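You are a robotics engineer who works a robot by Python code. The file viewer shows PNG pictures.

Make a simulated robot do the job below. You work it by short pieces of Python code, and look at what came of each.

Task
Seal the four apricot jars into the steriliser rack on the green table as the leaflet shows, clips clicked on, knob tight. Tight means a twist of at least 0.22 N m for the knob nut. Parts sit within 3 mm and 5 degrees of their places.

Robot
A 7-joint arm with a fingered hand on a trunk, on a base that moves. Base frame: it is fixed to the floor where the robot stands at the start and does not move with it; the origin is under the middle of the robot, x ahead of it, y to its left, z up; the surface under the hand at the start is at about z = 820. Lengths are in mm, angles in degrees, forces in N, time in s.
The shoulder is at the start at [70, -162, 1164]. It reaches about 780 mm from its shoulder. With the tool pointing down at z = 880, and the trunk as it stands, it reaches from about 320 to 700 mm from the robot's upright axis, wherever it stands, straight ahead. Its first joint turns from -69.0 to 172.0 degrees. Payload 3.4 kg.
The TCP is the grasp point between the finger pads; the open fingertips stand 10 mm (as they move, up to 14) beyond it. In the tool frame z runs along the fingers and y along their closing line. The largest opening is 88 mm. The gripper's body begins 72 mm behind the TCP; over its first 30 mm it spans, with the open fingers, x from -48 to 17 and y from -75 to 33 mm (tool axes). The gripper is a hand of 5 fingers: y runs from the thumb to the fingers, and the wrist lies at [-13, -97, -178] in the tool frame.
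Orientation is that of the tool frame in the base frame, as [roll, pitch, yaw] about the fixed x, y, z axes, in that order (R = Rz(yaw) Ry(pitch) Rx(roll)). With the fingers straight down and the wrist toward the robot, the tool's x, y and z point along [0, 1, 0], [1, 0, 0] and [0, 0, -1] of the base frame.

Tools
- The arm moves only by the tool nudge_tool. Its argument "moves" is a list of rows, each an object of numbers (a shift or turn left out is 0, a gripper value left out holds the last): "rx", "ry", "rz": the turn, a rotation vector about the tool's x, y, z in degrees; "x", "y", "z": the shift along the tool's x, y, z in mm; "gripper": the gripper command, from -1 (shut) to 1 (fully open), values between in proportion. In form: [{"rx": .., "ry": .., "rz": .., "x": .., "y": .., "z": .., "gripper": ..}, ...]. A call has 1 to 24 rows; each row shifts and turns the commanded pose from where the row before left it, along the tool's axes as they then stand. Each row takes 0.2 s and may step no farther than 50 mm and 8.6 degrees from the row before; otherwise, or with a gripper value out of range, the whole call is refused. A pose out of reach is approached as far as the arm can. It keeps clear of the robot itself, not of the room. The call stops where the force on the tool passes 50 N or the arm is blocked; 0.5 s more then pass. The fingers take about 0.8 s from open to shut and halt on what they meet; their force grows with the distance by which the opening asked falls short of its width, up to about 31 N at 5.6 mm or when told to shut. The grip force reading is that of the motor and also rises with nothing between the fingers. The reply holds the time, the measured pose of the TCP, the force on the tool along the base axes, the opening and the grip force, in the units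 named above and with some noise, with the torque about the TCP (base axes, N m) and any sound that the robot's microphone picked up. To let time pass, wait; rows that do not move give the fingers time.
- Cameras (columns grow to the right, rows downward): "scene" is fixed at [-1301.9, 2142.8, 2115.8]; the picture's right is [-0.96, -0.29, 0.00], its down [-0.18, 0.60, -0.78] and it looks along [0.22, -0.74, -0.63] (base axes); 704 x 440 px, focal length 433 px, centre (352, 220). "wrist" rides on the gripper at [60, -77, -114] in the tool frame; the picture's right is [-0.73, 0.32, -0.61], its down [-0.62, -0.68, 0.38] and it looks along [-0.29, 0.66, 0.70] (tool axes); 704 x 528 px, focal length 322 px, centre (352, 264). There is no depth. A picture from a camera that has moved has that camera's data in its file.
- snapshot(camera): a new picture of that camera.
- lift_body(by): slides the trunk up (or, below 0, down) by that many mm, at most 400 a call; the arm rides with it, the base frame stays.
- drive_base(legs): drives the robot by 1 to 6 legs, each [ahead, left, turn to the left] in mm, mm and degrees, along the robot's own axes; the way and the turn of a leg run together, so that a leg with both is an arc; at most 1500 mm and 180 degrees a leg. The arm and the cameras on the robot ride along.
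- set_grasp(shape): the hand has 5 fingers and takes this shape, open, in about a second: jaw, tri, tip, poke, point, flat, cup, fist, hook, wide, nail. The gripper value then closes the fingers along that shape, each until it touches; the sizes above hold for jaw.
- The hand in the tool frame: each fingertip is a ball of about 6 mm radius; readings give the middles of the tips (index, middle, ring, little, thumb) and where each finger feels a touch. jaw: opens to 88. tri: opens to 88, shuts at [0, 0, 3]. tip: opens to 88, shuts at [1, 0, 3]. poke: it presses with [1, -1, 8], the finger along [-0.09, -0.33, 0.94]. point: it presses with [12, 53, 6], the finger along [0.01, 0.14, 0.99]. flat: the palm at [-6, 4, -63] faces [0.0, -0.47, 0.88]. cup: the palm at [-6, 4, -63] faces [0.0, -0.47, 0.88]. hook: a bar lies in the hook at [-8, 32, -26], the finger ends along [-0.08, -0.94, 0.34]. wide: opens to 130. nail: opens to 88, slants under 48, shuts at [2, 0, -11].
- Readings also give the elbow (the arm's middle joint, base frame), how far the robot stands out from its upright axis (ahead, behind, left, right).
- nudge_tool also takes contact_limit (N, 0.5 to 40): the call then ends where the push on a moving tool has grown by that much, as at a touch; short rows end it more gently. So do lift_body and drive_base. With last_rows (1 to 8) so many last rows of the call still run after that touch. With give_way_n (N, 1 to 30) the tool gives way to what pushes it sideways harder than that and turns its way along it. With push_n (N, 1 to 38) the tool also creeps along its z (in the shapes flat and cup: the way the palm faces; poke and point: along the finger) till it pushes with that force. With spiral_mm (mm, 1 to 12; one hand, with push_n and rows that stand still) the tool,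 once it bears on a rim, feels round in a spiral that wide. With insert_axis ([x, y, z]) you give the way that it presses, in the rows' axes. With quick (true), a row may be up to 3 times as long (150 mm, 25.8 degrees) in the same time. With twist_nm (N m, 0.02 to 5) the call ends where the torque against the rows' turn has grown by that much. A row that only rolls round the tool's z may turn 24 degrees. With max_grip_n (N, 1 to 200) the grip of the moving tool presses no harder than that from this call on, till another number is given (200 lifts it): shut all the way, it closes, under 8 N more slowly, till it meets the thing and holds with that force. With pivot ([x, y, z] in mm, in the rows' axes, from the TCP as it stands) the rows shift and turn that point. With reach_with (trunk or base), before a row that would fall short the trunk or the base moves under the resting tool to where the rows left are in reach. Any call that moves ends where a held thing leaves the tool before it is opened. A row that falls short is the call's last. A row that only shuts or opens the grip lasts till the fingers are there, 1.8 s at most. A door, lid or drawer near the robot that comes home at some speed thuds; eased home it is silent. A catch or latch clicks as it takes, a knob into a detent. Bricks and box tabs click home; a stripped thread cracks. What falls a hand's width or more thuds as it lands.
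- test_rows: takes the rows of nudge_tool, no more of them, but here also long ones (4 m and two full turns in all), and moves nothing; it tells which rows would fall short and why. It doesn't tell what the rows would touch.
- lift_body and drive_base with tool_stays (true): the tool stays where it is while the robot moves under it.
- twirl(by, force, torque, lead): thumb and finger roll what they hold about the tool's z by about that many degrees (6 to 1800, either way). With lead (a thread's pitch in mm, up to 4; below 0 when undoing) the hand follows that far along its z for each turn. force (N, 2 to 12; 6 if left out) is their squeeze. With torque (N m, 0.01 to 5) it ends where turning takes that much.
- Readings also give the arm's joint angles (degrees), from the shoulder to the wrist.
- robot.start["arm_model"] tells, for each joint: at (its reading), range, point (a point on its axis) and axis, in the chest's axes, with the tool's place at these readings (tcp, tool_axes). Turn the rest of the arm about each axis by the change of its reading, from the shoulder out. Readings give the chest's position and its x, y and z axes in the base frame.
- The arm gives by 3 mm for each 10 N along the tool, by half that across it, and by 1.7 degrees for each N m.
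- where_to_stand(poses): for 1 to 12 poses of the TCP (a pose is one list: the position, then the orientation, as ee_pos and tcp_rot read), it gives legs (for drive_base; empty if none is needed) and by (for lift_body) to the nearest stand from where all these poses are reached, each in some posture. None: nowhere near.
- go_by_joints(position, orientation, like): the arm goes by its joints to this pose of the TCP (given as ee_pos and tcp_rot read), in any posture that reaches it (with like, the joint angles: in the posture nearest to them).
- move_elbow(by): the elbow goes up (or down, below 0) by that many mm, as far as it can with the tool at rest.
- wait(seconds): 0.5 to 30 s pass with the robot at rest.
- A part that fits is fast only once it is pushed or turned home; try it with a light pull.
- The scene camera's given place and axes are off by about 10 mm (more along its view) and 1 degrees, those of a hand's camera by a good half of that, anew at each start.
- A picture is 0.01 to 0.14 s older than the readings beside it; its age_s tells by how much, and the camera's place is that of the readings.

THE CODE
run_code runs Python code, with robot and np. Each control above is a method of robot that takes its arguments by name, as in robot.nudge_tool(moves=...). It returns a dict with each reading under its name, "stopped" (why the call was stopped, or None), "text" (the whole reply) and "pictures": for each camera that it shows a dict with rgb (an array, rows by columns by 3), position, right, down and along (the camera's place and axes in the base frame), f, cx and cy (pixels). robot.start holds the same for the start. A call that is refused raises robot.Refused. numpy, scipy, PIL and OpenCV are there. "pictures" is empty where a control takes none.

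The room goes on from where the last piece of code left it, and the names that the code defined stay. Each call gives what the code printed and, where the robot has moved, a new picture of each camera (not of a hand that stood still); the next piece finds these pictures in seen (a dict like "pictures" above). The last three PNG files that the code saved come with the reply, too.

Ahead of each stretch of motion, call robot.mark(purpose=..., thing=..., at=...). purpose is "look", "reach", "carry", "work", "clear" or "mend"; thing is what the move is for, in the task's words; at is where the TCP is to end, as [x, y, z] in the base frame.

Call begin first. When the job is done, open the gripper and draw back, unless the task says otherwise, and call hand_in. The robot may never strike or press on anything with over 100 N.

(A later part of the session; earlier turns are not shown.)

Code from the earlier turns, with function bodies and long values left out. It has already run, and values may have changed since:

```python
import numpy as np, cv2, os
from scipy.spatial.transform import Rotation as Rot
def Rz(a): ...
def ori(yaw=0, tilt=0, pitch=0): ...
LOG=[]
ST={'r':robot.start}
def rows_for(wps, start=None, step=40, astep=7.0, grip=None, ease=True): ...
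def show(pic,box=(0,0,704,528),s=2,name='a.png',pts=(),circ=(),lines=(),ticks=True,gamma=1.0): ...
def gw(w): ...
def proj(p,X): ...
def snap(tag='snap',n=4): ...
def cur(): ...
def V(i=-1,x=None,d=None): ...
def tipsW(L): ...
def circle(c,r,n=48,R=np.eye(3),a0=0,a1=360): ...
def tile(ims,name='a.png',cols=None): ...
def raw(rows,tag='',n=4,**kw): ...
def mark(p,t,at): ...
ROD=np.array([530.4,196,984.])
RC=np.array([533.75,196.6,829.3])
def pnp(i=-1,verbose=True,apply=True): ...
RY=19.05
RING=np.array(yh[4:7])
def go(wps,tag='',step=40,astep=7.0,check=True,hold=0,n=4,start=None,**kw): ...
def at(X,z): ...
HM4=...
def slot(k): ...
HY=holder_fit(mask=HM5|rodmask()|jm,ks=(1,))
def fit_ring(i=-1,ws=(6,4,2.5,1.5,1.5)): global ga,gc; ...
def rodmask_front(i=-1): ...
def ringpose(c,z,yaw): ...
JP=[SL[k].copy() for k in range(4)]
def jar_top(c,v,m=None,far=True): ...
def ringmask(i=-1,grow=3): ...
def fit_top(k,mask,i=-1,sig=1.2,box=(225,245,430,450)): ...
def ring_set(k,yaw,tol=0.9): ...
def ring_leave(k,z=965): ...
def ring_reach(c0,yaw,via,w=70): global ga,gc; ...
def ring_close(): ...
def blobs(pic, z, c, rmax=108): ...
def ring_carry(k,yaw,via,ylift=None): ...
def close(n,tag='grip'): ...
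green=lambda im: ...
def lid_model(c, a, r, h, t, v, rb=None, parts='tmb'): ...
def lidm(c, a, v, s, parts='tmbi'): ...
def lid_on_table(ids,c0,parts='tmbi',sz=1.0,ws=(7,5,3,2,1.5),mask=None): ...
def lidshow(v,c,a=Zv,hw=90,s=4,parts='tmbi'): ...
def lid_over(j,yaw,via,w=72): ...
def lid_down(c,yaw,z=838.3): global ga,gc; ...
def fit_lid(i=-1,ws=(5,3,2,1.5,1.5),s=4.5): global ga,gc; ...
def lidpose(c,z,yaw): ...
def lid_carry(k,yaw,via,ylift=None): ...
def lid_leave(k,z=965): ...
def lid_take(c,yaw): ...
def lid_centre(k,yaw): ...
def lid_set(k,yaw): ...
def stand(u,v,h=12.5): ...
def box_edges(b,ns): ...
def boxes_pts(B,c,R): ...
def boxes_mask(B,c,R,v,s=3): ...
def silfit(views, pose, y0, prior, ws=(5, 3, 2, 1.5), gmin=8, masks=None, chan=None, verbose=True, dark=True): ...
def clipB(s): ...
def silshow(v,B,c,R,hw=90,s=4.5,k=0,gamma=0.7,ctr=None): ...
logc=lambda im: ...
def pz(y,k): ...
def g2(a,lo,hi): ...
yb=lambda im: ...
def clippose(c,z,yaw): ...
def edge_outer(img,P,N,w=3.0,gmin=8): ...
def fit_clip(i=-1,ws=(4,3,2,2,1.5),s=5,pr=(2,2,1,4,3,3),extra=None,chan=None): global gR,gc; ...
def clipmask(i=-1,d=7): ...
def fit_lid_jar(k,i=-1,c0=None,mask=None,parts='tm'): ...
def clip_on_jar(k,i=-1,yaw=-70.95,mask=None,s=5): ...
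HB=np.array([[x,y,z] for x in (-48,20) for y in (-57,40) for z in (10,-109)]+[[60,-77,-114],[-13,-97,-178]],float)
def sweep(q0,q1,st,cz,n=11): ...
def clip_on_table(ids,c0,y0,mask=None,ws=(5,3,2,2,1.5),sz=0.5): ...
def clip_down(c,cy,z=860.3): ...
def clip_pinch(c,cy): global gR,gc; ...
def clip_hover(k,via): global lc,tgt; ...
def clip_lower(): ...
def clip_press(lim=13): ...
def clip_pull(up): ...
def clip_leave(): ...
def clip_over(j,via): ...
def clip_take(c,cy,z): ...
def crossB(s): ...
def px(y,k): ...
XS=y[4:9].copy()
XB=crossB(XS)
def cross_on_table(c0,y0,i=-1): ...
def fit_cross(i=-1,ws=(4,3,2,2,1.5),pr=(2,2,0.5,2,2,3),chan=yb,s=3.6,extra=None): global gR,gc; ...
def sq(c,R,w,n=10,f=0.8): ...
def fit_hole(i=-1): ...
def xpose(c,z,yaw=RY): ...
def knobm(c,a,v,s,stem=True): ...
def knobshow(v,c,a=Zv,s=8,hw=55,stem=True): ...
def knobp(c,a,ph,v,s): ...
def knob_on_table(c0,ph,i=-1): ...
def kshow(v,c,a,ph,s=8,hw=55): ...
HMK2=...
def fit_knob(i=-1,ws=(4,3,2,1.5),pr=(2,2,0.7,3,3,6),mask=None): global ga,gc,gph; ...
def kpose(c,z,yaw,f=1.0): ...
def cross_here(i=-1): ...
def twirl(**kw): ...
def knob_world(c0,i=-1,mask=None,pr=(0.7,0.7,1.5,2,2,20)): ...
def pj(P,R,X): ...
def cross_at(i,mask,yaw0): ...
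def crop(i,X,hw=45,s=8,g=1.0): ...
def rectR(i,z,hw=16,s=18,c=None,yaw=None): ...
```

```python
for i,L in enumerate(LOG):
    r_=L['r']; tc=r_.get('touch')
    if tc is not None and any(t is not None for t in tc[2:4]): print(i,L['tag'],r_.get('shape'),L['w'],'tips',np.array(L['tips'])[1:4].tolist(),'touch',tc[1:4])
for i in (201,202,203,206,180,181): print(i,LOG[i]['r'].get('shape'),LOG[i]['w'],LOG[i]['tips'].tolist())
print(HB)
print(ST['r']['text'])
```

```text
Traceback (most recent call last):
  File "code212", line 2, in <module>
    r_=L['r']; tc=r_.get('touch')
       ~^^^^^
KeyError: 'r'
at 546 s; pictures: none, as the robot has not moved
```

```python
for i,L in enumerate(LOG):
    r_=L.get('r',{}); tc=r_.get('touch')
    if tc is not None and any(t is not None for t in tc[2:4]): print(i,L['tag'],r_.get('shape'),L['w'],'tips',np.array(L['tips'])[1:4].tolist(),'touch',tc[1:4])
for i in (201,202,203,206,180,181): print(i,LOG[i]['r'].get('shape'),LOG[i]['w'],LOG[i]['tips'].tolist())
print(HB)
print(ST['r']['text'])
```

```text
42 at jar tri 79.7 tips [[-7.0, 45.3, 2.5], [-21.2, -7.0, -48.5], [-31.3, -7.1, -50.9]] touch [None, [-18.8, -0.6, -28.9], None]
55 open tri 74.9 tips [[-7.9, 44.0, 2.5], [-20.3, -4.7, -46.8], [-30.5, -7.0, -52.2]] touch [None, [-20.7, 5.4, -26.9], None]
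67 at jar tri 80.7 tips [[-6.9, 45.9, 4.6], [-21.3, -6.2, -47.0], [-30.5, -6.2, -51.4]] touch [None, [-20.8, 3.9, -26.0], None]
68 grip jar tri 52.6 tips [[-8.8, 32.4, 3.0], [-20.8, -6.3, -47.3], [-30.8, -6.7, -52.8]] touch [[-5.5, 29.4, 2.8], [-22.3, 1.7, -29.7], None]
201 tri 87.0 [[6.6, 49.6, 2.4], [-7.3, 47.0, 3.9], [-21.4, -5.1, -46.7], [-29.8, -6.8, -51.9], [0.0, -49.3, 0.8]]
202 tri 50.1 [[6.7, 31.1, 3.3], [-7.2, 29.0, 2.4], [-20.0, -6.2, -46.8], [-29.8, -6.8, -51.9], [0.4, -31.3, 2.9]]
203 tri 24.6 [[8.8, 21.2, 3.1], [-7.9, 20.3, 2.6], [-21.2, -4.9, -53.5], [-31.6, -5.9, -57.4], [0.6, -20.9, 2.7]]
206 tri 87.9 [[8.2, 47.8, 1.6], [-7.8, 49.8, 2.8], [-21.0, -6.1, -46.9], [-29.2, -7.4, -52.7], [-0.1, -49.8, 0.1]]
180 tri 40.8 [[6.9, 25.7, 3.6], [-7.1, 26.6, 2.8], [-21.3, -6.1, -47.7], [-30.8, -6.8, -53.0], [0.3, -26.8, 1.2]]
181 tri 40.8 [[6.9, 25.7, 3.6], [-8.2, 25.8, 3.5], [-21.3, -6.1, -47.7], [-30.8, -6.8, -53.0], [0.3, -26.8, 1.2]]
[[ -48.  -57.   10.]
 [ -48.  -57. -109.]
 [ -48.   40.   10.]
 [ -48.   40. -109.]
 [  20.  -57.   10.]
 [  20.  -57. -109.]
 [  20.   40.   10.]
 [  20.   40. -109.]
 [  60.  -77. -114.]
 [ -13.  -97. -178.]]
t: 546.1
ee_pos: [493.6, 144.4, 1104.3]
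tcp_rot: [179.7, 0.2, 177.8]
force: [0.2, 0.8, -0.1]
ft_torque: [-0.03, 0.0, -0.04]
gripper_width: 87.9
grasp_force: 0.1
shape: tri
fingertips: [[8.2, 47.8, 1.6], [-7.8, 49.8, 2.8], [-21.0, -6.1, -46.9], [-29.2, -7.4, -52.7], [-0.1, -49.8, 0.1]]
joint angles: [110.3, 68.6, -99.0, 113.5, 119.0, -63.5, -31.3]
elbow: [346.9, -160.0, 1249.2]
joints allow a turn about the tool's z of: [160.0, -60.0]
trunk travel left (down, up): [-692.0, 248.0]
robot x, y, heading: [34.7, 213.6, 15.2]
stands out: [478.0, 261.0, 261.0, 508.0]
chest position: [37.8, 209.3, 1205.5]
chest axes: [[0.9657, 0.2596, -0.0005], [-0.2596, 0.9657, 0.002], [0.001, -0.0018, 1.0]]
at 546 s; pictures: none, as the robot has not moved
```

```python
XC2=np.array([533.7,196.5]); mid=np.array([3.6,0,2.2])
def cpose(yaw,z,tilt=15):
    R_=ori(yaw,tilt); return np.array([*XC2,z])-R_@mid,R_
p1,R1_=cpose(77,956.5)
print('lean',(R1_@[0,0,-1])@ori(77,0)[:,0])
for nm,q in (('index',[7,45.5,3]),('middle',[-7.3,45.3,2.8]),('thumb',[0.2,-45.7,1.5]),('ring side',[-13,3,-33]),('ring low',[-20,3,-26]),('little low',[-30,3,-31]),('palm',[-6,18,-55])):
    w=p1+R1_@q; d=w[:2]-XC2; print(nm,'r %.1f az %.1f z %.1f'%(np.linalg.norm(d),np.degrees(np.arctan2(d[1],d[0]))%360,w[2]))
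assert (R1_@[0,0,-1])@ori(77,0)[:,0]<0
for yaw in (77,97):
    print(robot.test_rows(moves=rows_for([cpose(77,1020),cpose(77,956.5),cpose(yaw,956.5)]))['text'][:60])
mark('mend','cross',p1)
r=go([(*cpose(77,1022),gw(80),35),(*cpose(77,990),gw(80),20)],'over cross arms',n=6)
pnp(); print(LOG[-1]['tips']); tw=tipsW(LOG[-1]); print(tw)
```

```text
lean -0.2588190451025207
index r 45.6 az 81.4 z 956.6
middle r 46.5 az 64.1 z 953.1
thumb r 45.8 az 261.3 z 956.3
ring side r 25.3 az 353.8 z 986.2
ring low r 30.2 az 352.7 z 977.6
little low r 41.2 az 351.2 z 979.9
palm r 30.1 az 23.8 z 1009.3
every row is in reach
fingertips at the last pose, as now be
every row is in reach
fingertips at the last pose, as now be
t 547.9 stop None | pos [538.37 195.08 990.58] T [567.83  73.93 990.58] F [0.1, 0.2, -0.2] M [0.0, -0.03, -0.01] w 80.8 gf 0.1 q [92, 55, -102, 95, 122, -52, -31]
   log 207 over cross arms err [ 0.72 -0.51 -0.62] [0.04 0.14 0.16]
pnp: too few holes 2
[[  7.9  46.3   2.6]
 [ -8.2  45.8   2.5]
 [-20.2  -6.  -45.5]
 [-29.2  -7.4 -52.7]
 [ -0.2 -46.2   1.6]]
[[ 540.56  242.06  990.14]
 [ 555.63  238.12  986.03]
 [ 567.63  182.24 1029.22]
 [ 577.62  178.53 1033.81]
 [ 527.88  150.08  988.97]]
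at 548 s; pictures: scene, wrist
```

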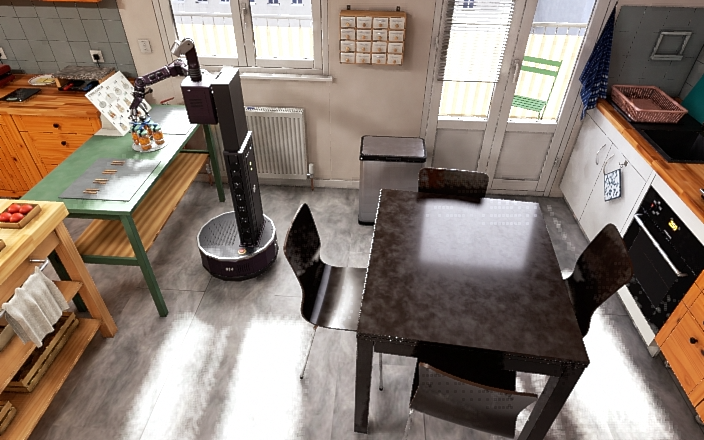

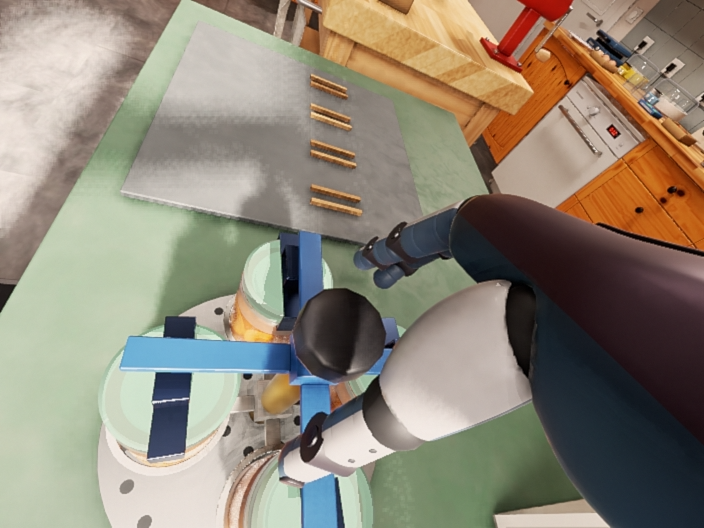

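```python
yc=cross_at(-1,HM4,14.2); y,im=knob_world(at(RC,969.5),mask=HM4); c2=clip_on_jar(2,mask=HM4)
off=np.r_[yc[:2]-XC2,0]; print('offset of cross as seen',off)
assert np.linalg.norm(off)<2
p1,R1_=cpose(77,956.5)
r=go([(p1,R1_,gw(80),8)],'beside arms',contact_limit=4,n=6)
pnp(); tw=tipsW(LOG[-1]); print(tw)
for w in tw: d=w[:2]-XC2; print('r %.1f az %.1f z %.1f'%(np.linalg.norm(d),np.degrees(np.arctan2(d[1],d[0]))%360,w[2]))
yc=cross_at(-1,HM4,14.2); y,im=knob_world(at(RC,969.5),mask=HM4)
```

```text
fit [533.55, 196.41, 956.13, 14.14, -0.06, 0.25] sd [0.06, 0.08, 0.21, 0.08, 0.19, 0.37] n 87 med 0.2
knob [-0.41 -0.73  0.78] tilt [0.11 1.08] ph 24.8 e 0.27 56
fit [476.04, 175.51, 920.2, -71.33, -0.03, -1.21] sd [0.05, 0.06, 0.21, 0.04, 0.11, 0.44] n 204 med 0.23
clip on jar 2 [ 0.83 -0.49  2.2 ] yaw -71.3 tilt [-0.03 -1.21]
offset of cross as seen [-0.15 -0.09  0.  ]
t 549.6 stop None | pos [537.51 195.01 957.61] T [566.98  74.05 957.61] F [0.5, -0.4, 0.2] M [-0.07, 0.0, 0.01] w 80.8 gf 0.0 q [87, 54, -102, 94, 121, -49, -33]
   log 208 beside arms err [-0.13 -0.58 -0.08] [-0.    0.16  0.08]
pnp: too few holes 2
[[ 539.77  242.    957.14]
 [ 554.83  238.03  953.02]
 [ 566.78  182.17  996.25]
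 [ 576.77  178.44 1000.84]
 [ 526.96  150.03  956.04]]
r 45.9 az 82.4 z 957.1
r 46.6 az 63.0 z 953.0
r 36.0 az 336.6 z 996.2
r 46.7 az 337.3 z 1000.8
r 47.0 az 261.8 z 956.0
fit [534.6, 196.68, 955.61, 14.17, -0.14, 0.29] sd [0.05, 0.07, 0.15, 0.08, 0.14, 0.27] n 94 med 0.21
knob [ 0.58 -0.27  0.51] tilt [-1.38 -0.77] ph 25.2 e 0.32 25
at 550 s; pictures: scene, wrist
```

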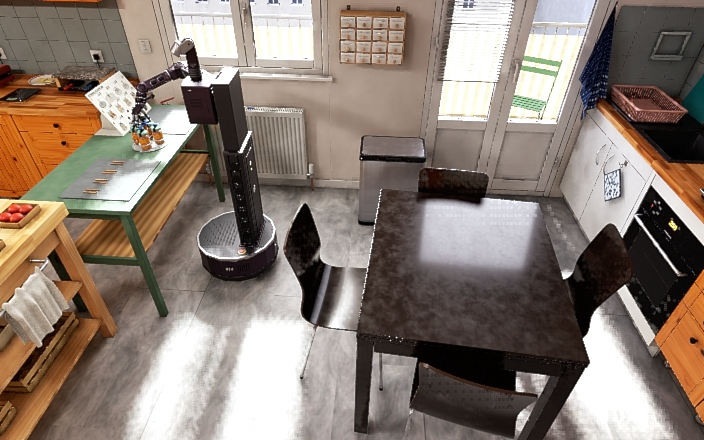

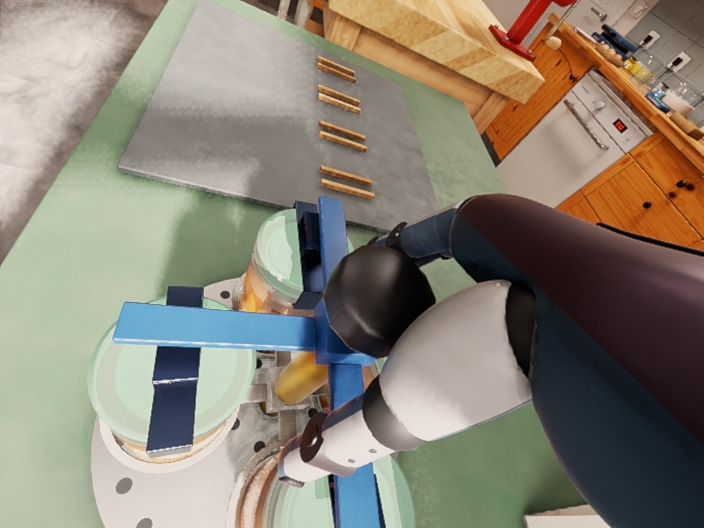

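```python
XC2=np.array([534.3,196.6])
mark('mend','cross',cpose(90,956.5)[0])
wps=[(*cpose(a,956.5),) for a in np.r_[79,81,82.5,np.arange(83.3,90.1,0.75)]]
r=go(wps,'turn cross',twist_nm=0.6,n=6)
print(r['text'])
yc=cross_at(-1,HM4,16); y,im=knob_world(at(RC,969.5),mask=HM4); c2=clip_on_jar(2,mask=HM4); pnp()
```

```text
t 552.7 stop None | pos [537.92 198.71 958.73] T [568.18  77.57 958.73] F [1.5, 2.3, 0.3] M [0.0, -0.01, -0.2] w 78.1 gf 1.2 q [88, 50, -102, 87, 128, -58, -48]
    touch : [[9.5, 40.8, 5.2], None, None, None, [-2.3, -41.1, 0.2]]
   log 209 turn cross err [-0.42  2.1   1.04] [-0.17  0.13 -0.43]
t: 552.7
ee_pos: [537.6, 198.9, 959.4]
tcp_rot: [-179.8, -15.2, 179.6]
force: [1.5, 2.3, 0.3]
ft_torque: [0.0, -0.01, -0.2]
gripper_width: 78.1
grasp_force: 1.2
shape: tri
fingertips: [[6.3, 42.8, 3.7], [-6.5, 43.3, 4.3], [-21.0, -6.1, -50.9], [-29.7, -6.2, -56.0], [2.7, -43.2, 3.0]]
touch: [[9.5, 40.8, 5.2], -, -, -, [-2.3, -41.1, 0.2]]
joint angles: [88.0, 49.7, -102.1, 86.7, 127.7, -58.4, -47.6]
elbow: [416.1, -78.3, 1191.2]
joints allow a turn about the tool's z of: [160.0, -30.0]
trunk travel left (down, up): [-692.0, 248.0]
robot x, y, heading: [34.7, 213.6, 15.3]
stands out: [560.0, 261.0, 261.0, 450.0]
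chest position: [39.8, 209.4, 1203.0]
chest axes: [[0.9657, 0.2597, -0.001], [-0.2597, 0.9657, 0.0014], [0.0013, -0.0011, 1.0]]
fit [533.42, 197.94, 955.83, 17.24, -1.68, -1.42] sd [0.06, 0.09, 0.23, 0.07, 0.17, 0.32] n 65 med 0.21
knob [-0.93 -0.55 -0.17] tilt [ 2.03 -0.76] ph 28.1 e 0.32 23
fit [474.81, 175.19, 918.09, -71.73, -3.93, 2.25] sd [0.06, 0.05, 0.15, 0.05, 0.12, 0.25] n 182 med 0.13
clip on jar 2 [-0.4  -0.82  0.09] yaw -71.7 tilt [-3.93  2.25]
pnp n 4 d [-0.33  0.35  0.65  0.02 -0.   -0.03] med 0.05 max 0.1
at 553 s; pictures: scene, wrist
```

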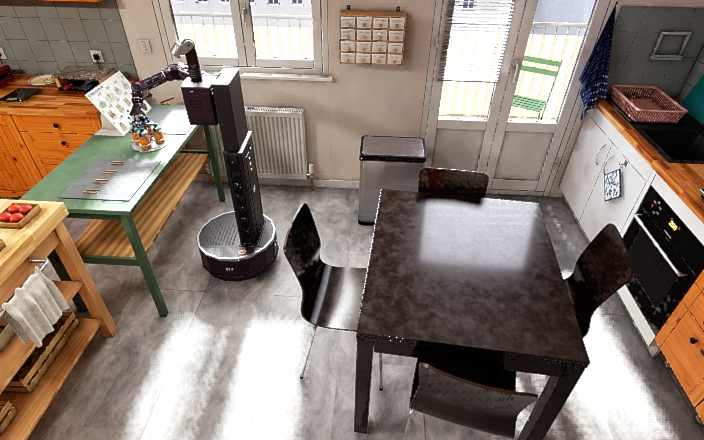

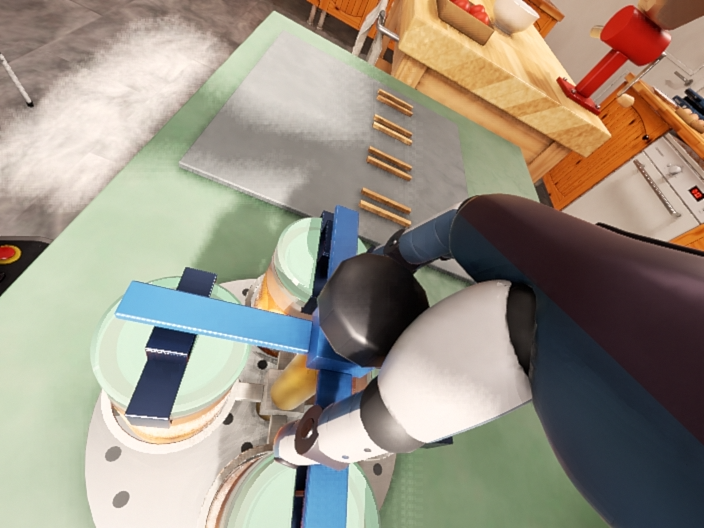

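```python
def cross_flat(i,mask,yaw0):
    km=np.zeros((528,704),np.uint8); X=np.vstack([circle(at(RC,970+z),r_,24,np.eye(3)) for z,r_ in ((0,9.5),(16,20),(29,20))]); cv2.fillConvexPoly(km,cv2.convexHull(proj(V(i),X).astype(np.int32)),1)
    return silfit([V(i)],lambda y,k:(XB,y[:3],Rz(y[3])),[533.8,196.6,956.2,yaw0],[1,1,0.3,3],masks=[mask|cv2.dilate(km,np.ones((5,5),np.uint8))],chan=yb,gmin=4,ws=(6,4,3,2,1.5))
yc=cross_flat(-1,HM4,17.2); cross_flat(-2,HM4,14.2)
tile([silshow(V(-1),XB,yc[:3],Rz(yc[3]),s=3)],'a.png')
print(yc)
```

```text
fit [533.89, 196.64, 955.84, 17.79] sd [0.03, 0.06, 0.09, 0.04] n 89 med 0.22
fit [534.55, 196.7, 955.67, 14.14] sd [0.03, 0.06, 0.09, 0.04] n 94 med 0.25
[533.89 196.64 955.84  17.79]
at 553 s; pictures: a.png
```

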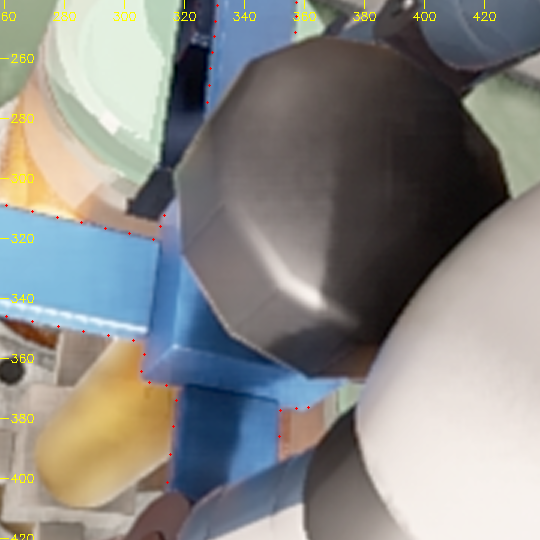

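```python
a0=90.05
mark('mend','cross',cpose(93,956.5)[0])
r=go([(*cpose(a,956.5),) for a in a0+0.75*np.arange(1,5)],'turn cross',start=cpose(a0,956.5),twist_nm=0.35,n=6)
pnp(); yc=cross_flat(-1,HM4,20); y,im=knob_world(at(RC,969.5),mask=HM4)
```

```text
t 554.1 stop None | pos [538.12 197.92 958.34] T [568.2   76.75 958.34] F [-0.1, -0.1, 0.7] M [-0.03, 0.0, -0.18] w 78.1 gf 1.6 q [87, 49, -101, 85, 128, -61, -51]
    touch : [[9.9, 42.9, 6.0], None, None, None, [-0.6, -40.7, -0.1]]
   log 210 turn cross err [-0.22  1.1   0.64] [ 0.18 -0.09 -0.5 ]
pnp n 4 d [-0.43 -0.05  0.74  0.01  0.04 -0.01] med 0.06 max 0.15
fit [533.85, 196.59, 955.82, 19.97] sd [0.03, 0.06, 0.09, 0.04] n 86 med 0.19
knob [-0.51 -0.13 -0.24] tilt [ 0.   -0.13] ph 26.9 e 0.31 22
at 554 s; pictures: scene, wrist
```

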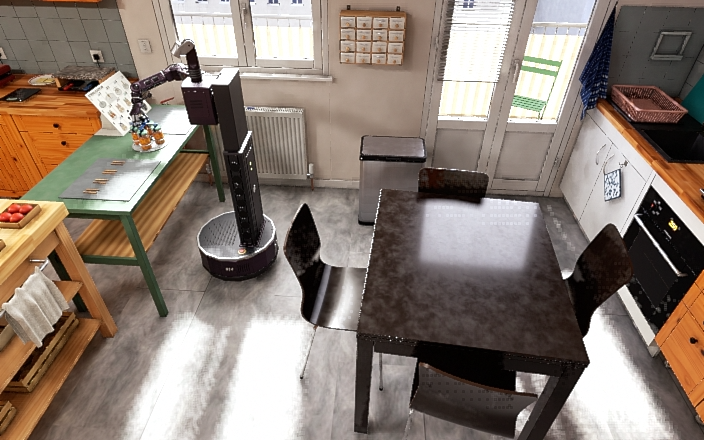

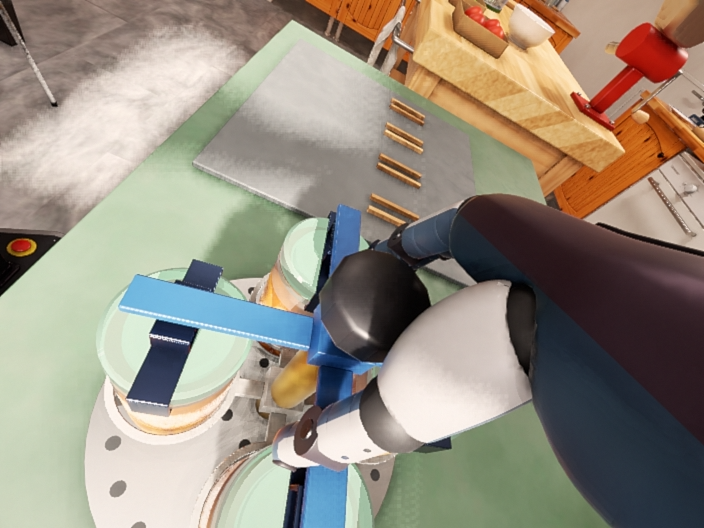

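```python
RK=ori(101.6,0); PK=at(RC,995.3)-RK@np.array([1.0,1.1,0])
print(PK, LOG[202]['pe'], LOG[203]['pe'])
mark('reach','knob nut',PK)
r=go([(*cpose(87,957),gw(80)),(*cpose(87,976),gw(80),20),(PK,RK,gw(51),12)],'at knob',start=cpose(93.05,956.5),n=6)
pnp(); yc=cross_flat(-1,HMK2,20); y,im=knob_world(at(RC,969.5))
p,R=cur(); print('knob axis in tool',R.T@(at(RC,992.5)-p))
```

```text
[534.95 195.72 995.3 ] [535.05 195.76 994.99] [535.22 195.81 995.22]
t 555.6 stop None | pos [534.27 196.58 995.77] T [564.16  76.28 995.77] F [-0.2, -0.7, 1.0] M [0.0, -0.02, 0.01] w 49.0 gf 0.1 q [92, 54, -98, 98, 119, -58, -53]
   log 211 at knob err [-0.68  0.86  0.47] [ 0.06  0.06 -0.03]
pnp n 7 d [ 0.23  0.24  0.41  0.02  0.02 -0.09] med 0.05 max 0.1
fit [534.0, 196.4, 955.98, 20.0] sd [0.04, 0.07, 0.11, 0.04] n 112 med 0.15
knob [0.15 0.13 0.57] tilt [-0.14 -0.61] ph 28.6 e 0.18 33
knob axis in tool [ 0.78 -0.07  3.68]
at 556 s; pictures: scene, wrist
```

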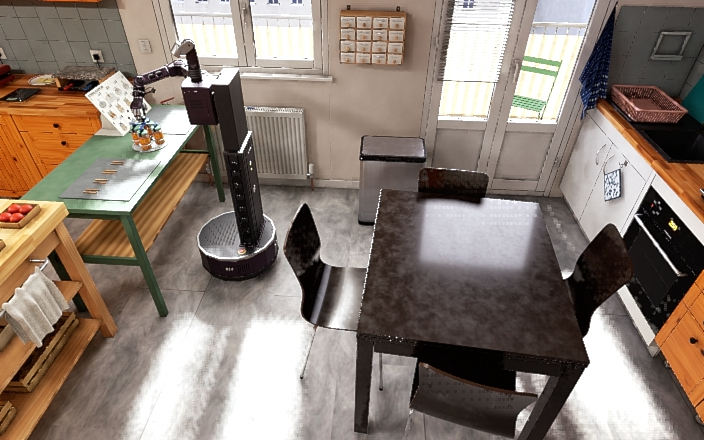

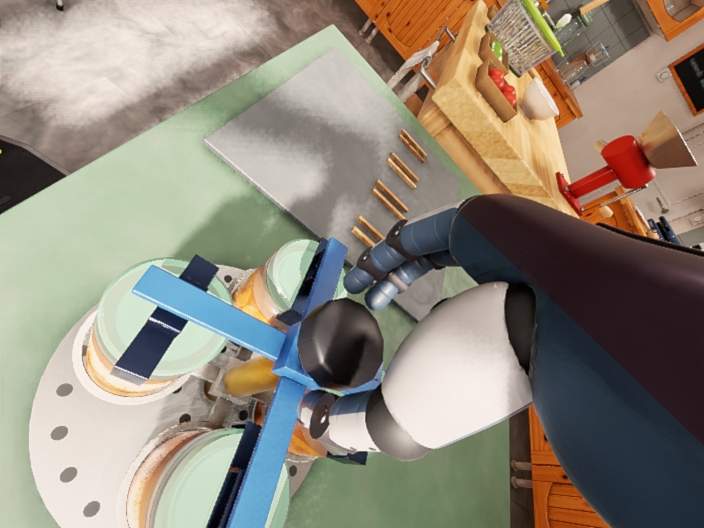

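```python
mark('work','knob nut',PK)
r=raw([{'y':-0.8,'z':0.5,'gripper':-1.0},{'gripper':-1.0},{'gripper':-1.0},{'gripper':-1.0}],'grip knob',max_grip_n=24)
tc=r['touch']; m0=r['ft_torque'][2]
if r['stopped'] is None and r['grasp_force']>20 and all(tc[k] is not None for k in (0,1,4)):
    tw_=float(np.clip(0.25-m0,0.22,0.32)); print('twist',tw_)
    r=raw([{'rz':2.5}]*18,'tighten',twist_nm=tw_,pivot=[1.0,1.0,0],n=6)
    pnp(); yc=cross_flat(-1,HMK2,19.5); y,im=knob_world(at(RC,969.5))
else: print(r['text'])
```

```text
t 557.6 stop None | pos [534.66 196.33 995.75] T [564.48  75.96 995.75] F [1.1, -0.2, 0.0] M [0.02, 0.0, 0.05] w 25.1 gf 24.4 q [92, 54, -98, 97, 119, -58, -54]
    mean force : [-0.21, -0.02, -0.09]
    touch : [[7.3, 16.8, 4.0], [-6.9, 17.0, 3.8], None, None, [0.1, -18.1, 3.8]]
   log 212 grip knob
twist 0.22
t 559.5 stop stopped in row 5: the torque grew by the amount asked; the commanded pose is now the measured one | pos [534.25 196.5  994.91] T [564.12  76.21 994.91] F [-0.8, -0.6, 1.2] M [0.01, 0.01, 0.26] w 23.8 gf 24.8 q [94, 56, -102, 103, 113, -51, -40]
    touch : [[7.1, 18.0, 2.2], [-6.1, 18.1, 2.6], None, None, [-1.5, -17.8, 3.4]]
    stopped in row 5 : the torque grew by the amount asked; the commanded pose is now the measured one
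   log 213 tighten
pnp n 6 d [-0.55 -0.12  0.62  0.02  0.05 -0.01] med 0.07 max 0.12
fit [533.85, 196.49, 956.03, 19.67] sd [0.03, 0.06, 0.09, 0.04] n 122 med 0.21
knob [-0.04 -0.12  0.6 ] tilt [-0.32  0.51] ph 26.9 e 0.16 24
at 559 s; pictures: scene, wrist
```

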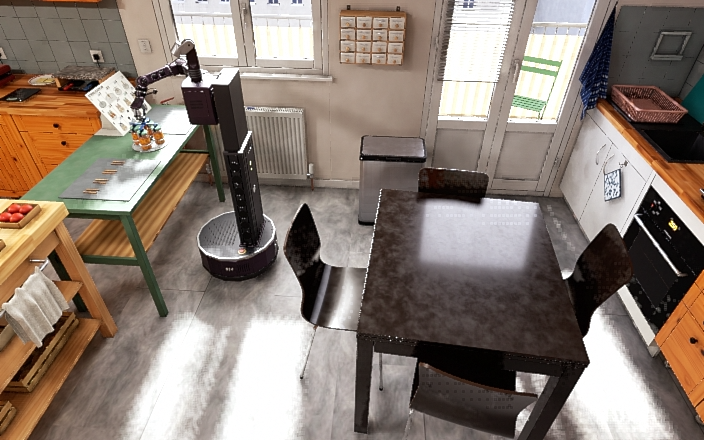

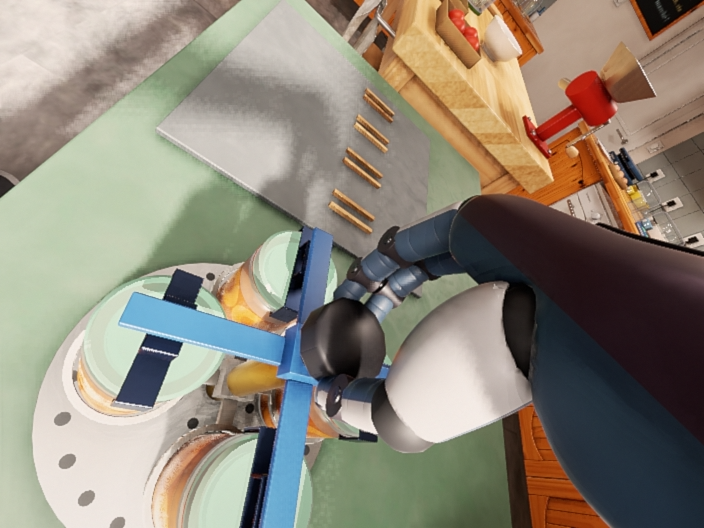

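```python
mark('work','knob nut',PK)
r=raw([{'rz':1.5}]*5+[{'rz':0.0}]*2,'tighten',twist_nm=0.11,pivot=[1.0,1.0,0],n=6)
pnp(); yc=cross_flat(-1,HMK2,19.5); y,im=knob_world(at(RC,969.5))
```

```text
t 560.6 stop stopped in row 4: the torque grew by the amount asked; the commanded pose is now the measured one | pos [533.79 196.72 995.13] T [563.72  76.53 995.13] F [1.6, 0.0, 0.8] M [0.0, 0.0, 0.36] w 23.8 gf 24.0 q [95, 57, -102, 104, 111, -49, -36]
    touch : [[7.1, 17.6, 2.5], [-4.9, 18.2, 4.3], None, None, [-1.7, -17.8, 1.9]]
    stopped in row 4 : the torque grew by the amount asked; the commanded pose is now the measured one
   log 214 tighten
pnp n 5 d [-0.41 -0.26  0.47  0.    0.02  0.02] med 0.03 max 0.13
fit [533.67, 196.41, 956.25, 19.31] sd [0.03, 0.06, 0.09, 0.04] n 122 med 0.22
knob [0.02 0.11 0.41] tilt [-0.8   0.45] ph 26.5 e 0.16 25
at 561 s; pictures: scene, wrist
```

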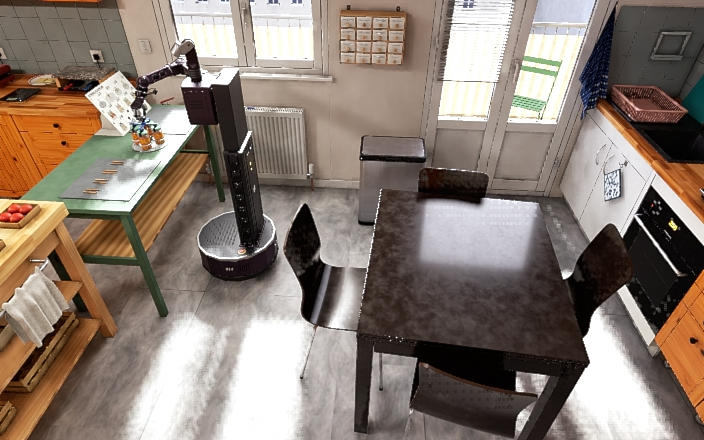

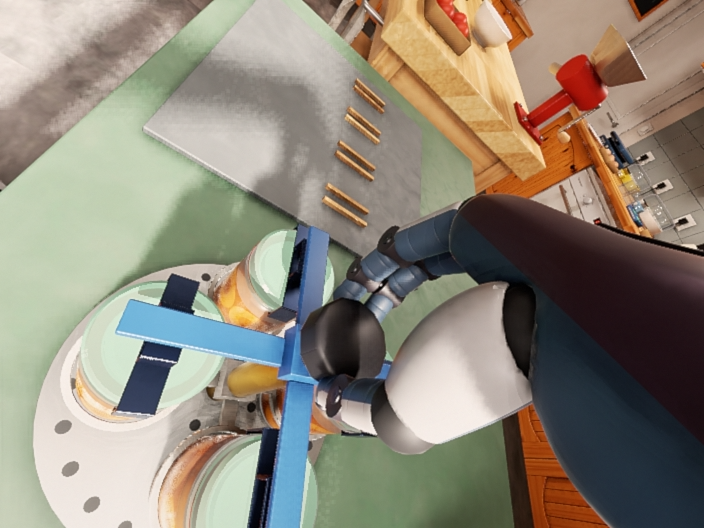

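```python
ims=[]
for i in (202,203,205,211,212,213,214):
    pnp(i,verbose=False); print(i,LOG[i]['tag'],LOG[i]['r']['ft_torque'][2],end=' '); y,im=knob_world(at(RC,969.5),i)
    if i in (202,205,211,214): ims.append(rectR(i,998,hw=26,s=10))
tile(ims,'a.png',cols=2)
```

```text
202 at knob 0.0 knob [ 0.33 -0.07  0.68] tilt [-1.01 -0.41] ph 0.0 e 0.33 29
203 grip knob -0.07 knob [0.45 0.   0.41] tilt [-1.44  0.04] ph 1.0 e 0.22 35
205 held 0.36 knob [0.08 0.27 0.25] tilt [-0.61 -0.24] ph 22.6 e 0.18 33
211 at knob 0.01 knob [0.15 0.13 0.56] tilt [-0.14 -0.61] ph 28.6 e 0.18 33
212 grip knob 0.05 knob [0.14 0.08 0.33] tilt [-0.62 -0.12] ph 29.0 e 0.20 28
213 tighten 0.26 knob [-0.04 -0.12  0.6 ] tilt [-0.31  0.52] ph 26.9 e 0.16 24
214 tighten 0.36 knob [0.02 0.12 0.4 ] tilt [-0.81  0.45] ph 26.5 e 0.17 25
at 561 s; pictures: a.png
```

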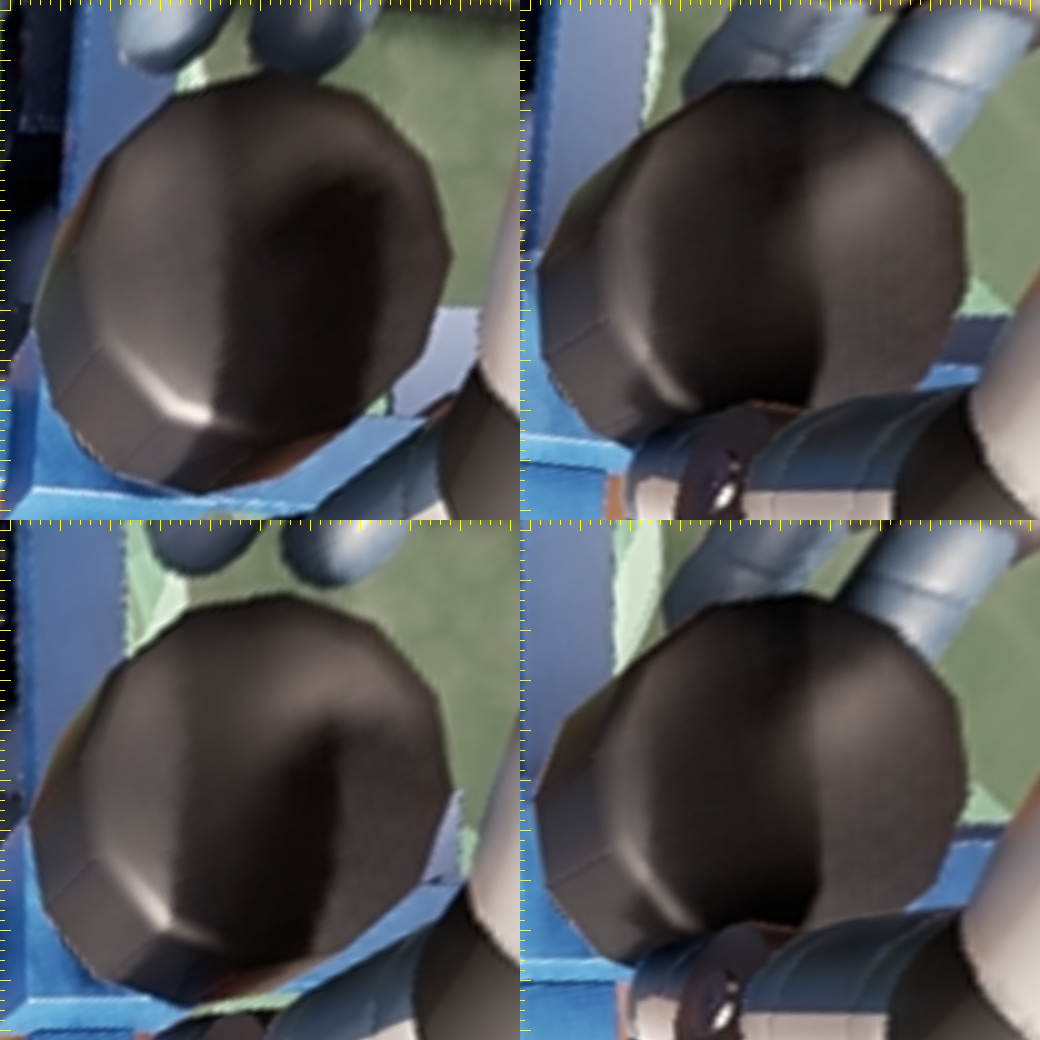

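```python
mark('work','knob nut',PK)
r=raw([{'rz':1.0}]*4+[{'rz':0.0}]*2,'tighten',twist_nm=0.07,pivot=[1.0,1.0,0],n=6)
pnp(); yc=cross_flat(-1,HMK2,19.3); y,im=knob_world(at(RC,969.5))
```

```text
t 561.5 stop stopped in row 2: the torque grew by the amount asked; the commanded pose is now the measured one | pos [533.93 197.12 995.06] T [563.93  76.89 995.06] F [2.4, 0.5, 0.0] M [0.01, 0.01, 0.45] w 23.8 gf 23.9 q [94, 57, -102, 104, 112, -50, -36]
    touch : [[7.0, 16.9, 3.2], [-5.8, 17.5, 4.1], None, None, [-1.7, -18.1, 2.8]]
    stopped in row 2 : the torque grew by the amount asked; the commanded pose is now the measured one
   log 215 tighten
pnp n 5 d [-0.05 -0.64  0.72 -0.01  0.01  0.01] med 0.04 max 0.11
fit [533.81, 196.43, 956.19, 19.2] sd [0.03, 0.06, 0.09, 0.04] n 123 med 0.23
knob [ 0.09 -0.07  0.49] tilt [-0.59  0.59] ph 26.1 e 0.14 27
at 562 s; pictures: scene, wrist
```

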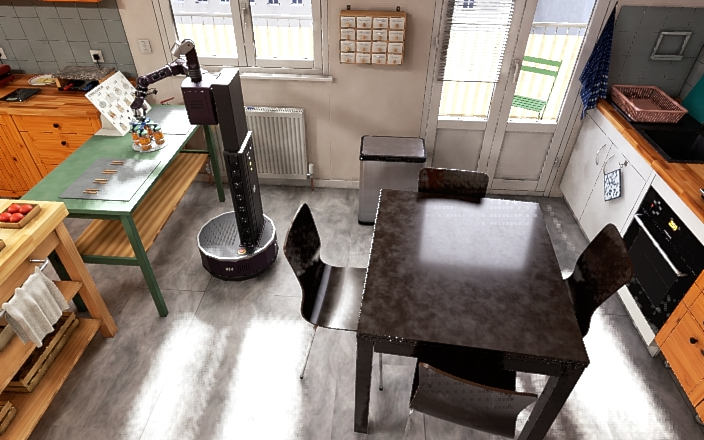

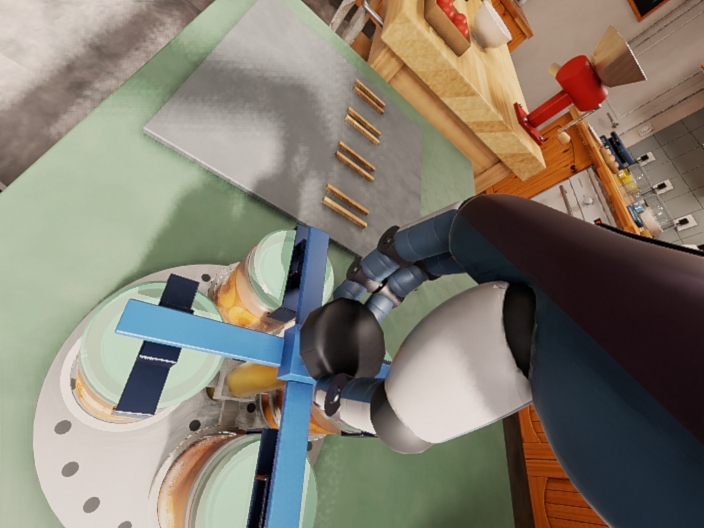

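```python
p,R=cur()
PF=np.array([500,135,1110.])
rows=[{'gripper':gw(58)}]+rows_for([(p+[0,0,12],R,gw(58),12),(p+[0,0,45],R,gw(62),33),(PF,R,1.0,35)],start=(p,R))
t=robot.test_rows(moves=rows); print(len(rows),t['text'][:40])
assert 'every row is in reach' in t['text']
mark('clear','knob nut',PF)
r=raw(rows,'draw back',n=8); ST['tgt']=None
pnp(); yc=cross_flat(-1,HM4,19.3); yc=cross_at(-1,HM4,19.3); y,im=knob_world(at(RC,969.5),mask=HM4)
for k in range(4): clip_on_jar(k,mask=HM4)
show(V(-1),(120,230,400,490),s=4,name='final.png',ticks=False)
tile([rectR(-1,863,hw=110,s=3),rectR(206,863,hw=110,s=3)],'holder.png')
```

```text
7 every row is in reach
fingertips at the 
t 564.3 stop None | pos [ 497.3   134.4  1109.75] T [ 514.6    23.58 1109.75] F [-0.3, 0.3, 1.0] M [0.0, 0.01, -0.02] w 87.2 gf 0.1 q [109, 69, -96, 112, 120, -66, -33]
   log 216 draw back
pnp n 10 d [-0.17  0.72 -0.15  0.03  0.03  0.01] med 0.06 max 0.13
fit [533.8, 196.53, 956.1, 19.81] sd [0.11, 0.13, 0.24, 0.05] n 148 med 0.27
fit [533.77, 196.45, 956.24, 19.93, 0.23, 0.36] sd [0.13, 0.18, 0.33, 0.08, 0.17, 0.21] n 148 med 0.26
knob [-0.14 -0.12  1.24] tilt [-0.03 -0.51] ph 1.0 e 0.18 56
fit [590.88, 216.31, 919.96, -71.3, 0.71, 0.14] sd [0.4, 0.27, 0.51, 0.32, 0.64, 0.34] n 162 med 0.25
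clip on jar 0 [-0.7  -0.15  1.96] yaw -71.3 tilt [0.71 0.14]
fit [512.88, 254.33, 918.87, -72.47, 0.16, 0.07] sd [0.26, 0.42, 0.59, 0.24, 0.58, 0.43] n 151 med 0.25
clip on jar 1 [-0.9  -0.51  0.87] yaw -72.5 tilt [0.16 0.07]
fit [476.03, 175.98, 917.75, -71.82, 0.44, -1.02] sd [0.13, 0.17, 0.4, 0.13, 0.34, 0.38] n 177 med 0.21
clip on jar 2 [ 0.81 -0.02 -0.25] yaw -71.8 tilt [ 0.44 -1.02]
fit [555.27, 137.57, 917.04, -70.99, 0.15, -1.25] sd [0.28, 0.12, 0.43, 0.23, 0.64, 0.3] n 125 med 0.21
clip on jar 3 [ 2.05 -0.8  -0.96] yaw -71.0 tilt [ 0.15 -1.25]
at 564 s; pictures: scene, wrist, final.png, holder.png
```

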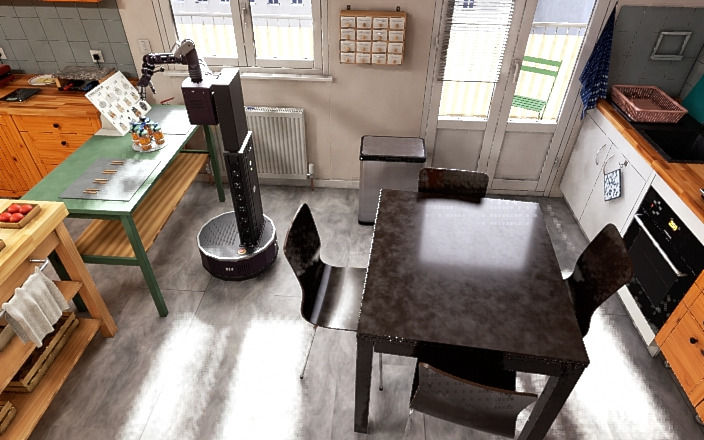

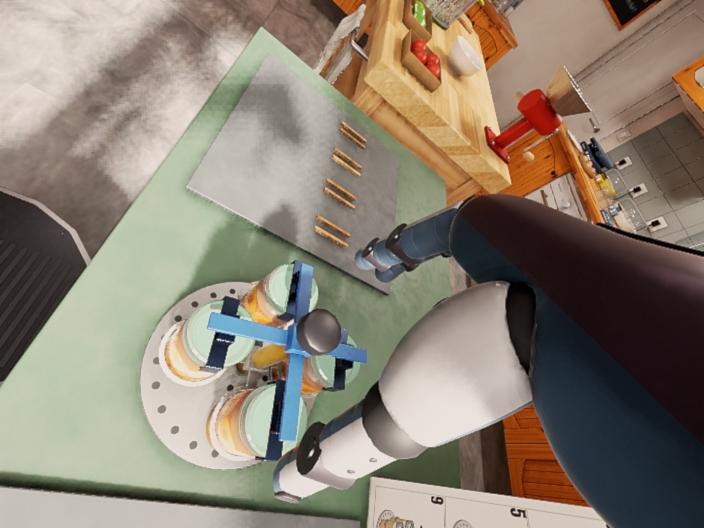

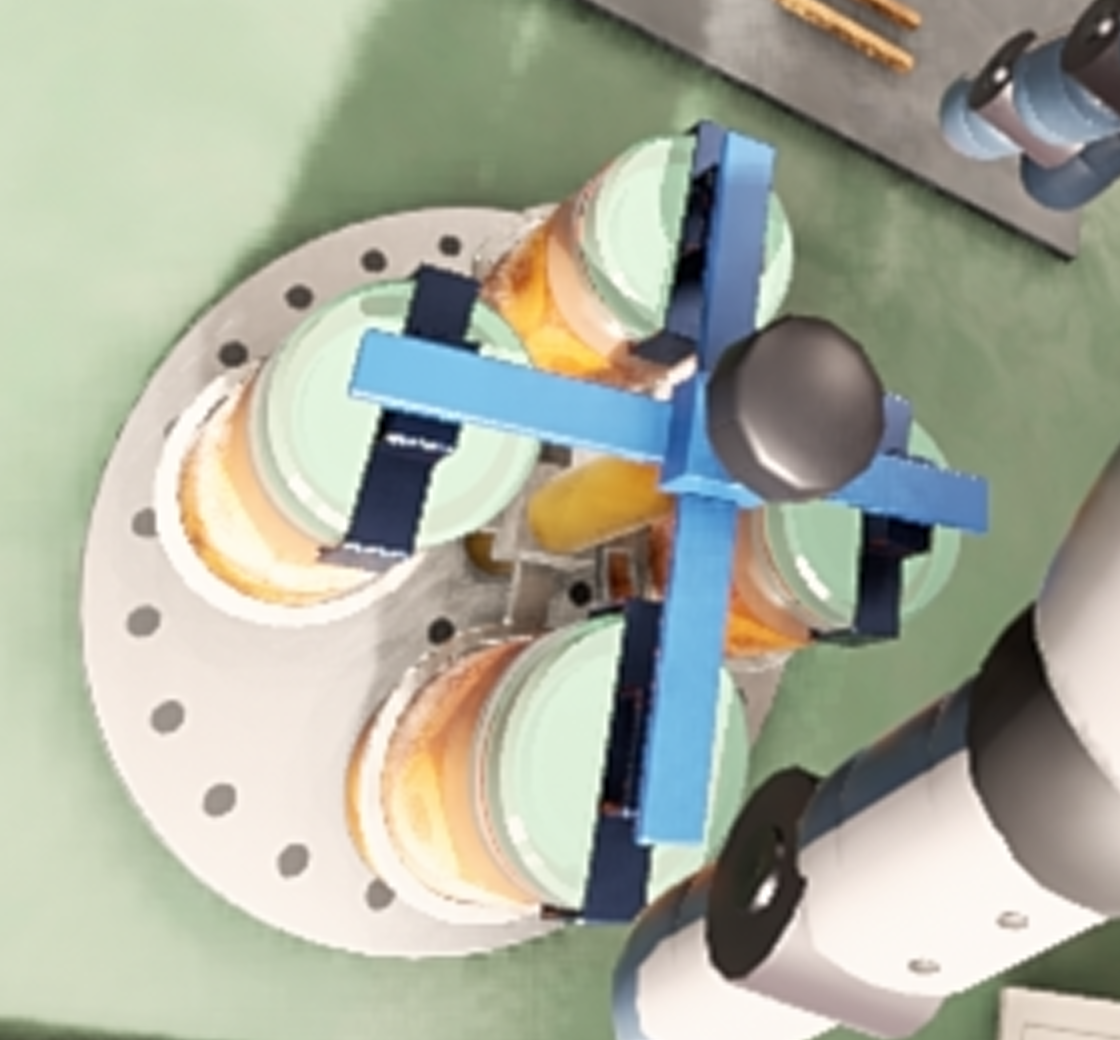

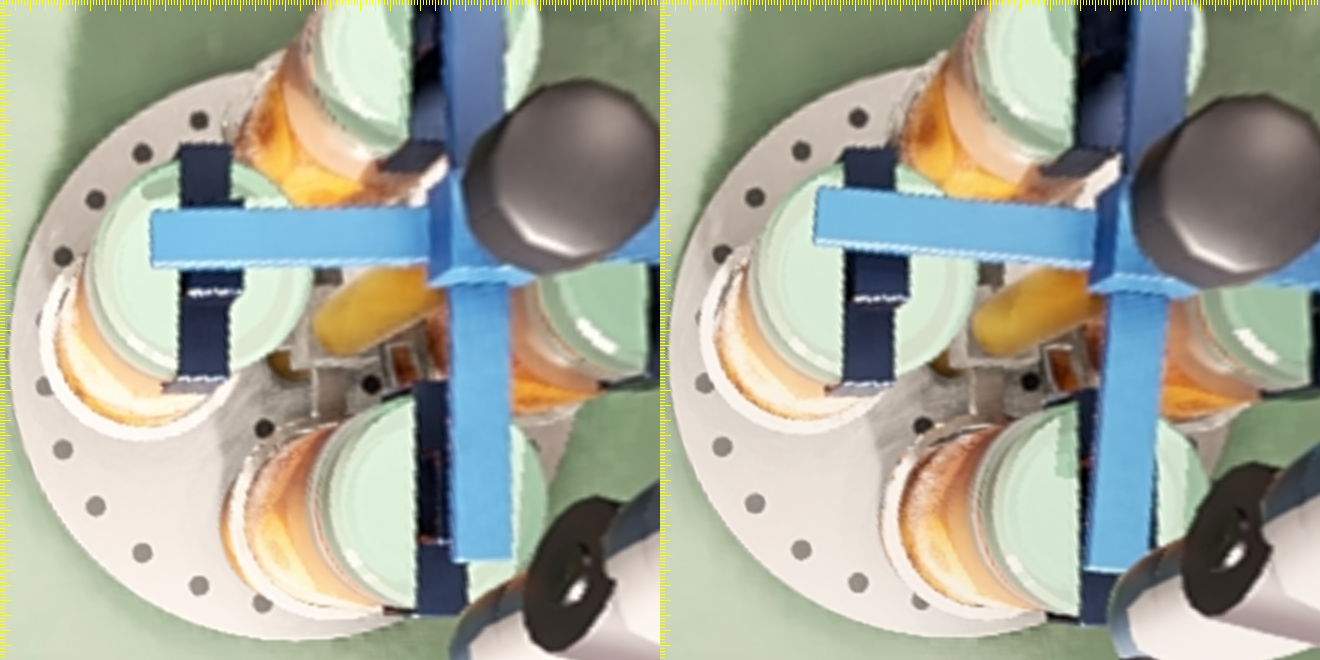

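```python
snap('final check',n=16); pnp()
for i in (206,207,216,217): print(i,end=' '); y,im=knob_world(at(RC,969.5),i,mask=HM4)
tile([rectR(206,998,hw=26,s=11),rectR(217,998,hw=26,s=11),rectR(207,998,hw=26,s=11),rectR(211,998,hw=26,s=11)],'a.png',cols=2)
print(JP, RING)
```

```text
pnp n 10 d [-0.17  0.72 -0.15  0.03  0.03  0.01] med 0.06 max 0.13
206 knob [-0.06 -0.16  1.15] tilt [-0.82 -0.03] ph 25.7 e 0.21 56
207 knob [-0.41 -0.73  0.78] tilt [0.11 1.08] ph 24.8 e 0.27 56
216 knob [-0.14 -0.12  1.24] tilt [-0.03 -0.51] ph 1.0 e 0.18 56
217 knob [-0.15 -0.25  1.36] tilt [-0.12 -0.4 ] ph 1.3 e 0.18 56
[array([591.58, 216.45, 829.6 ]), array([513.78, 254.84, 829.3 ]), array([475.22, 176.  , 829.3 ]), array([553.22, 138.37, 829.14])] [61.93 29.91 34.49]
at 564 s; pictures: a.png
```

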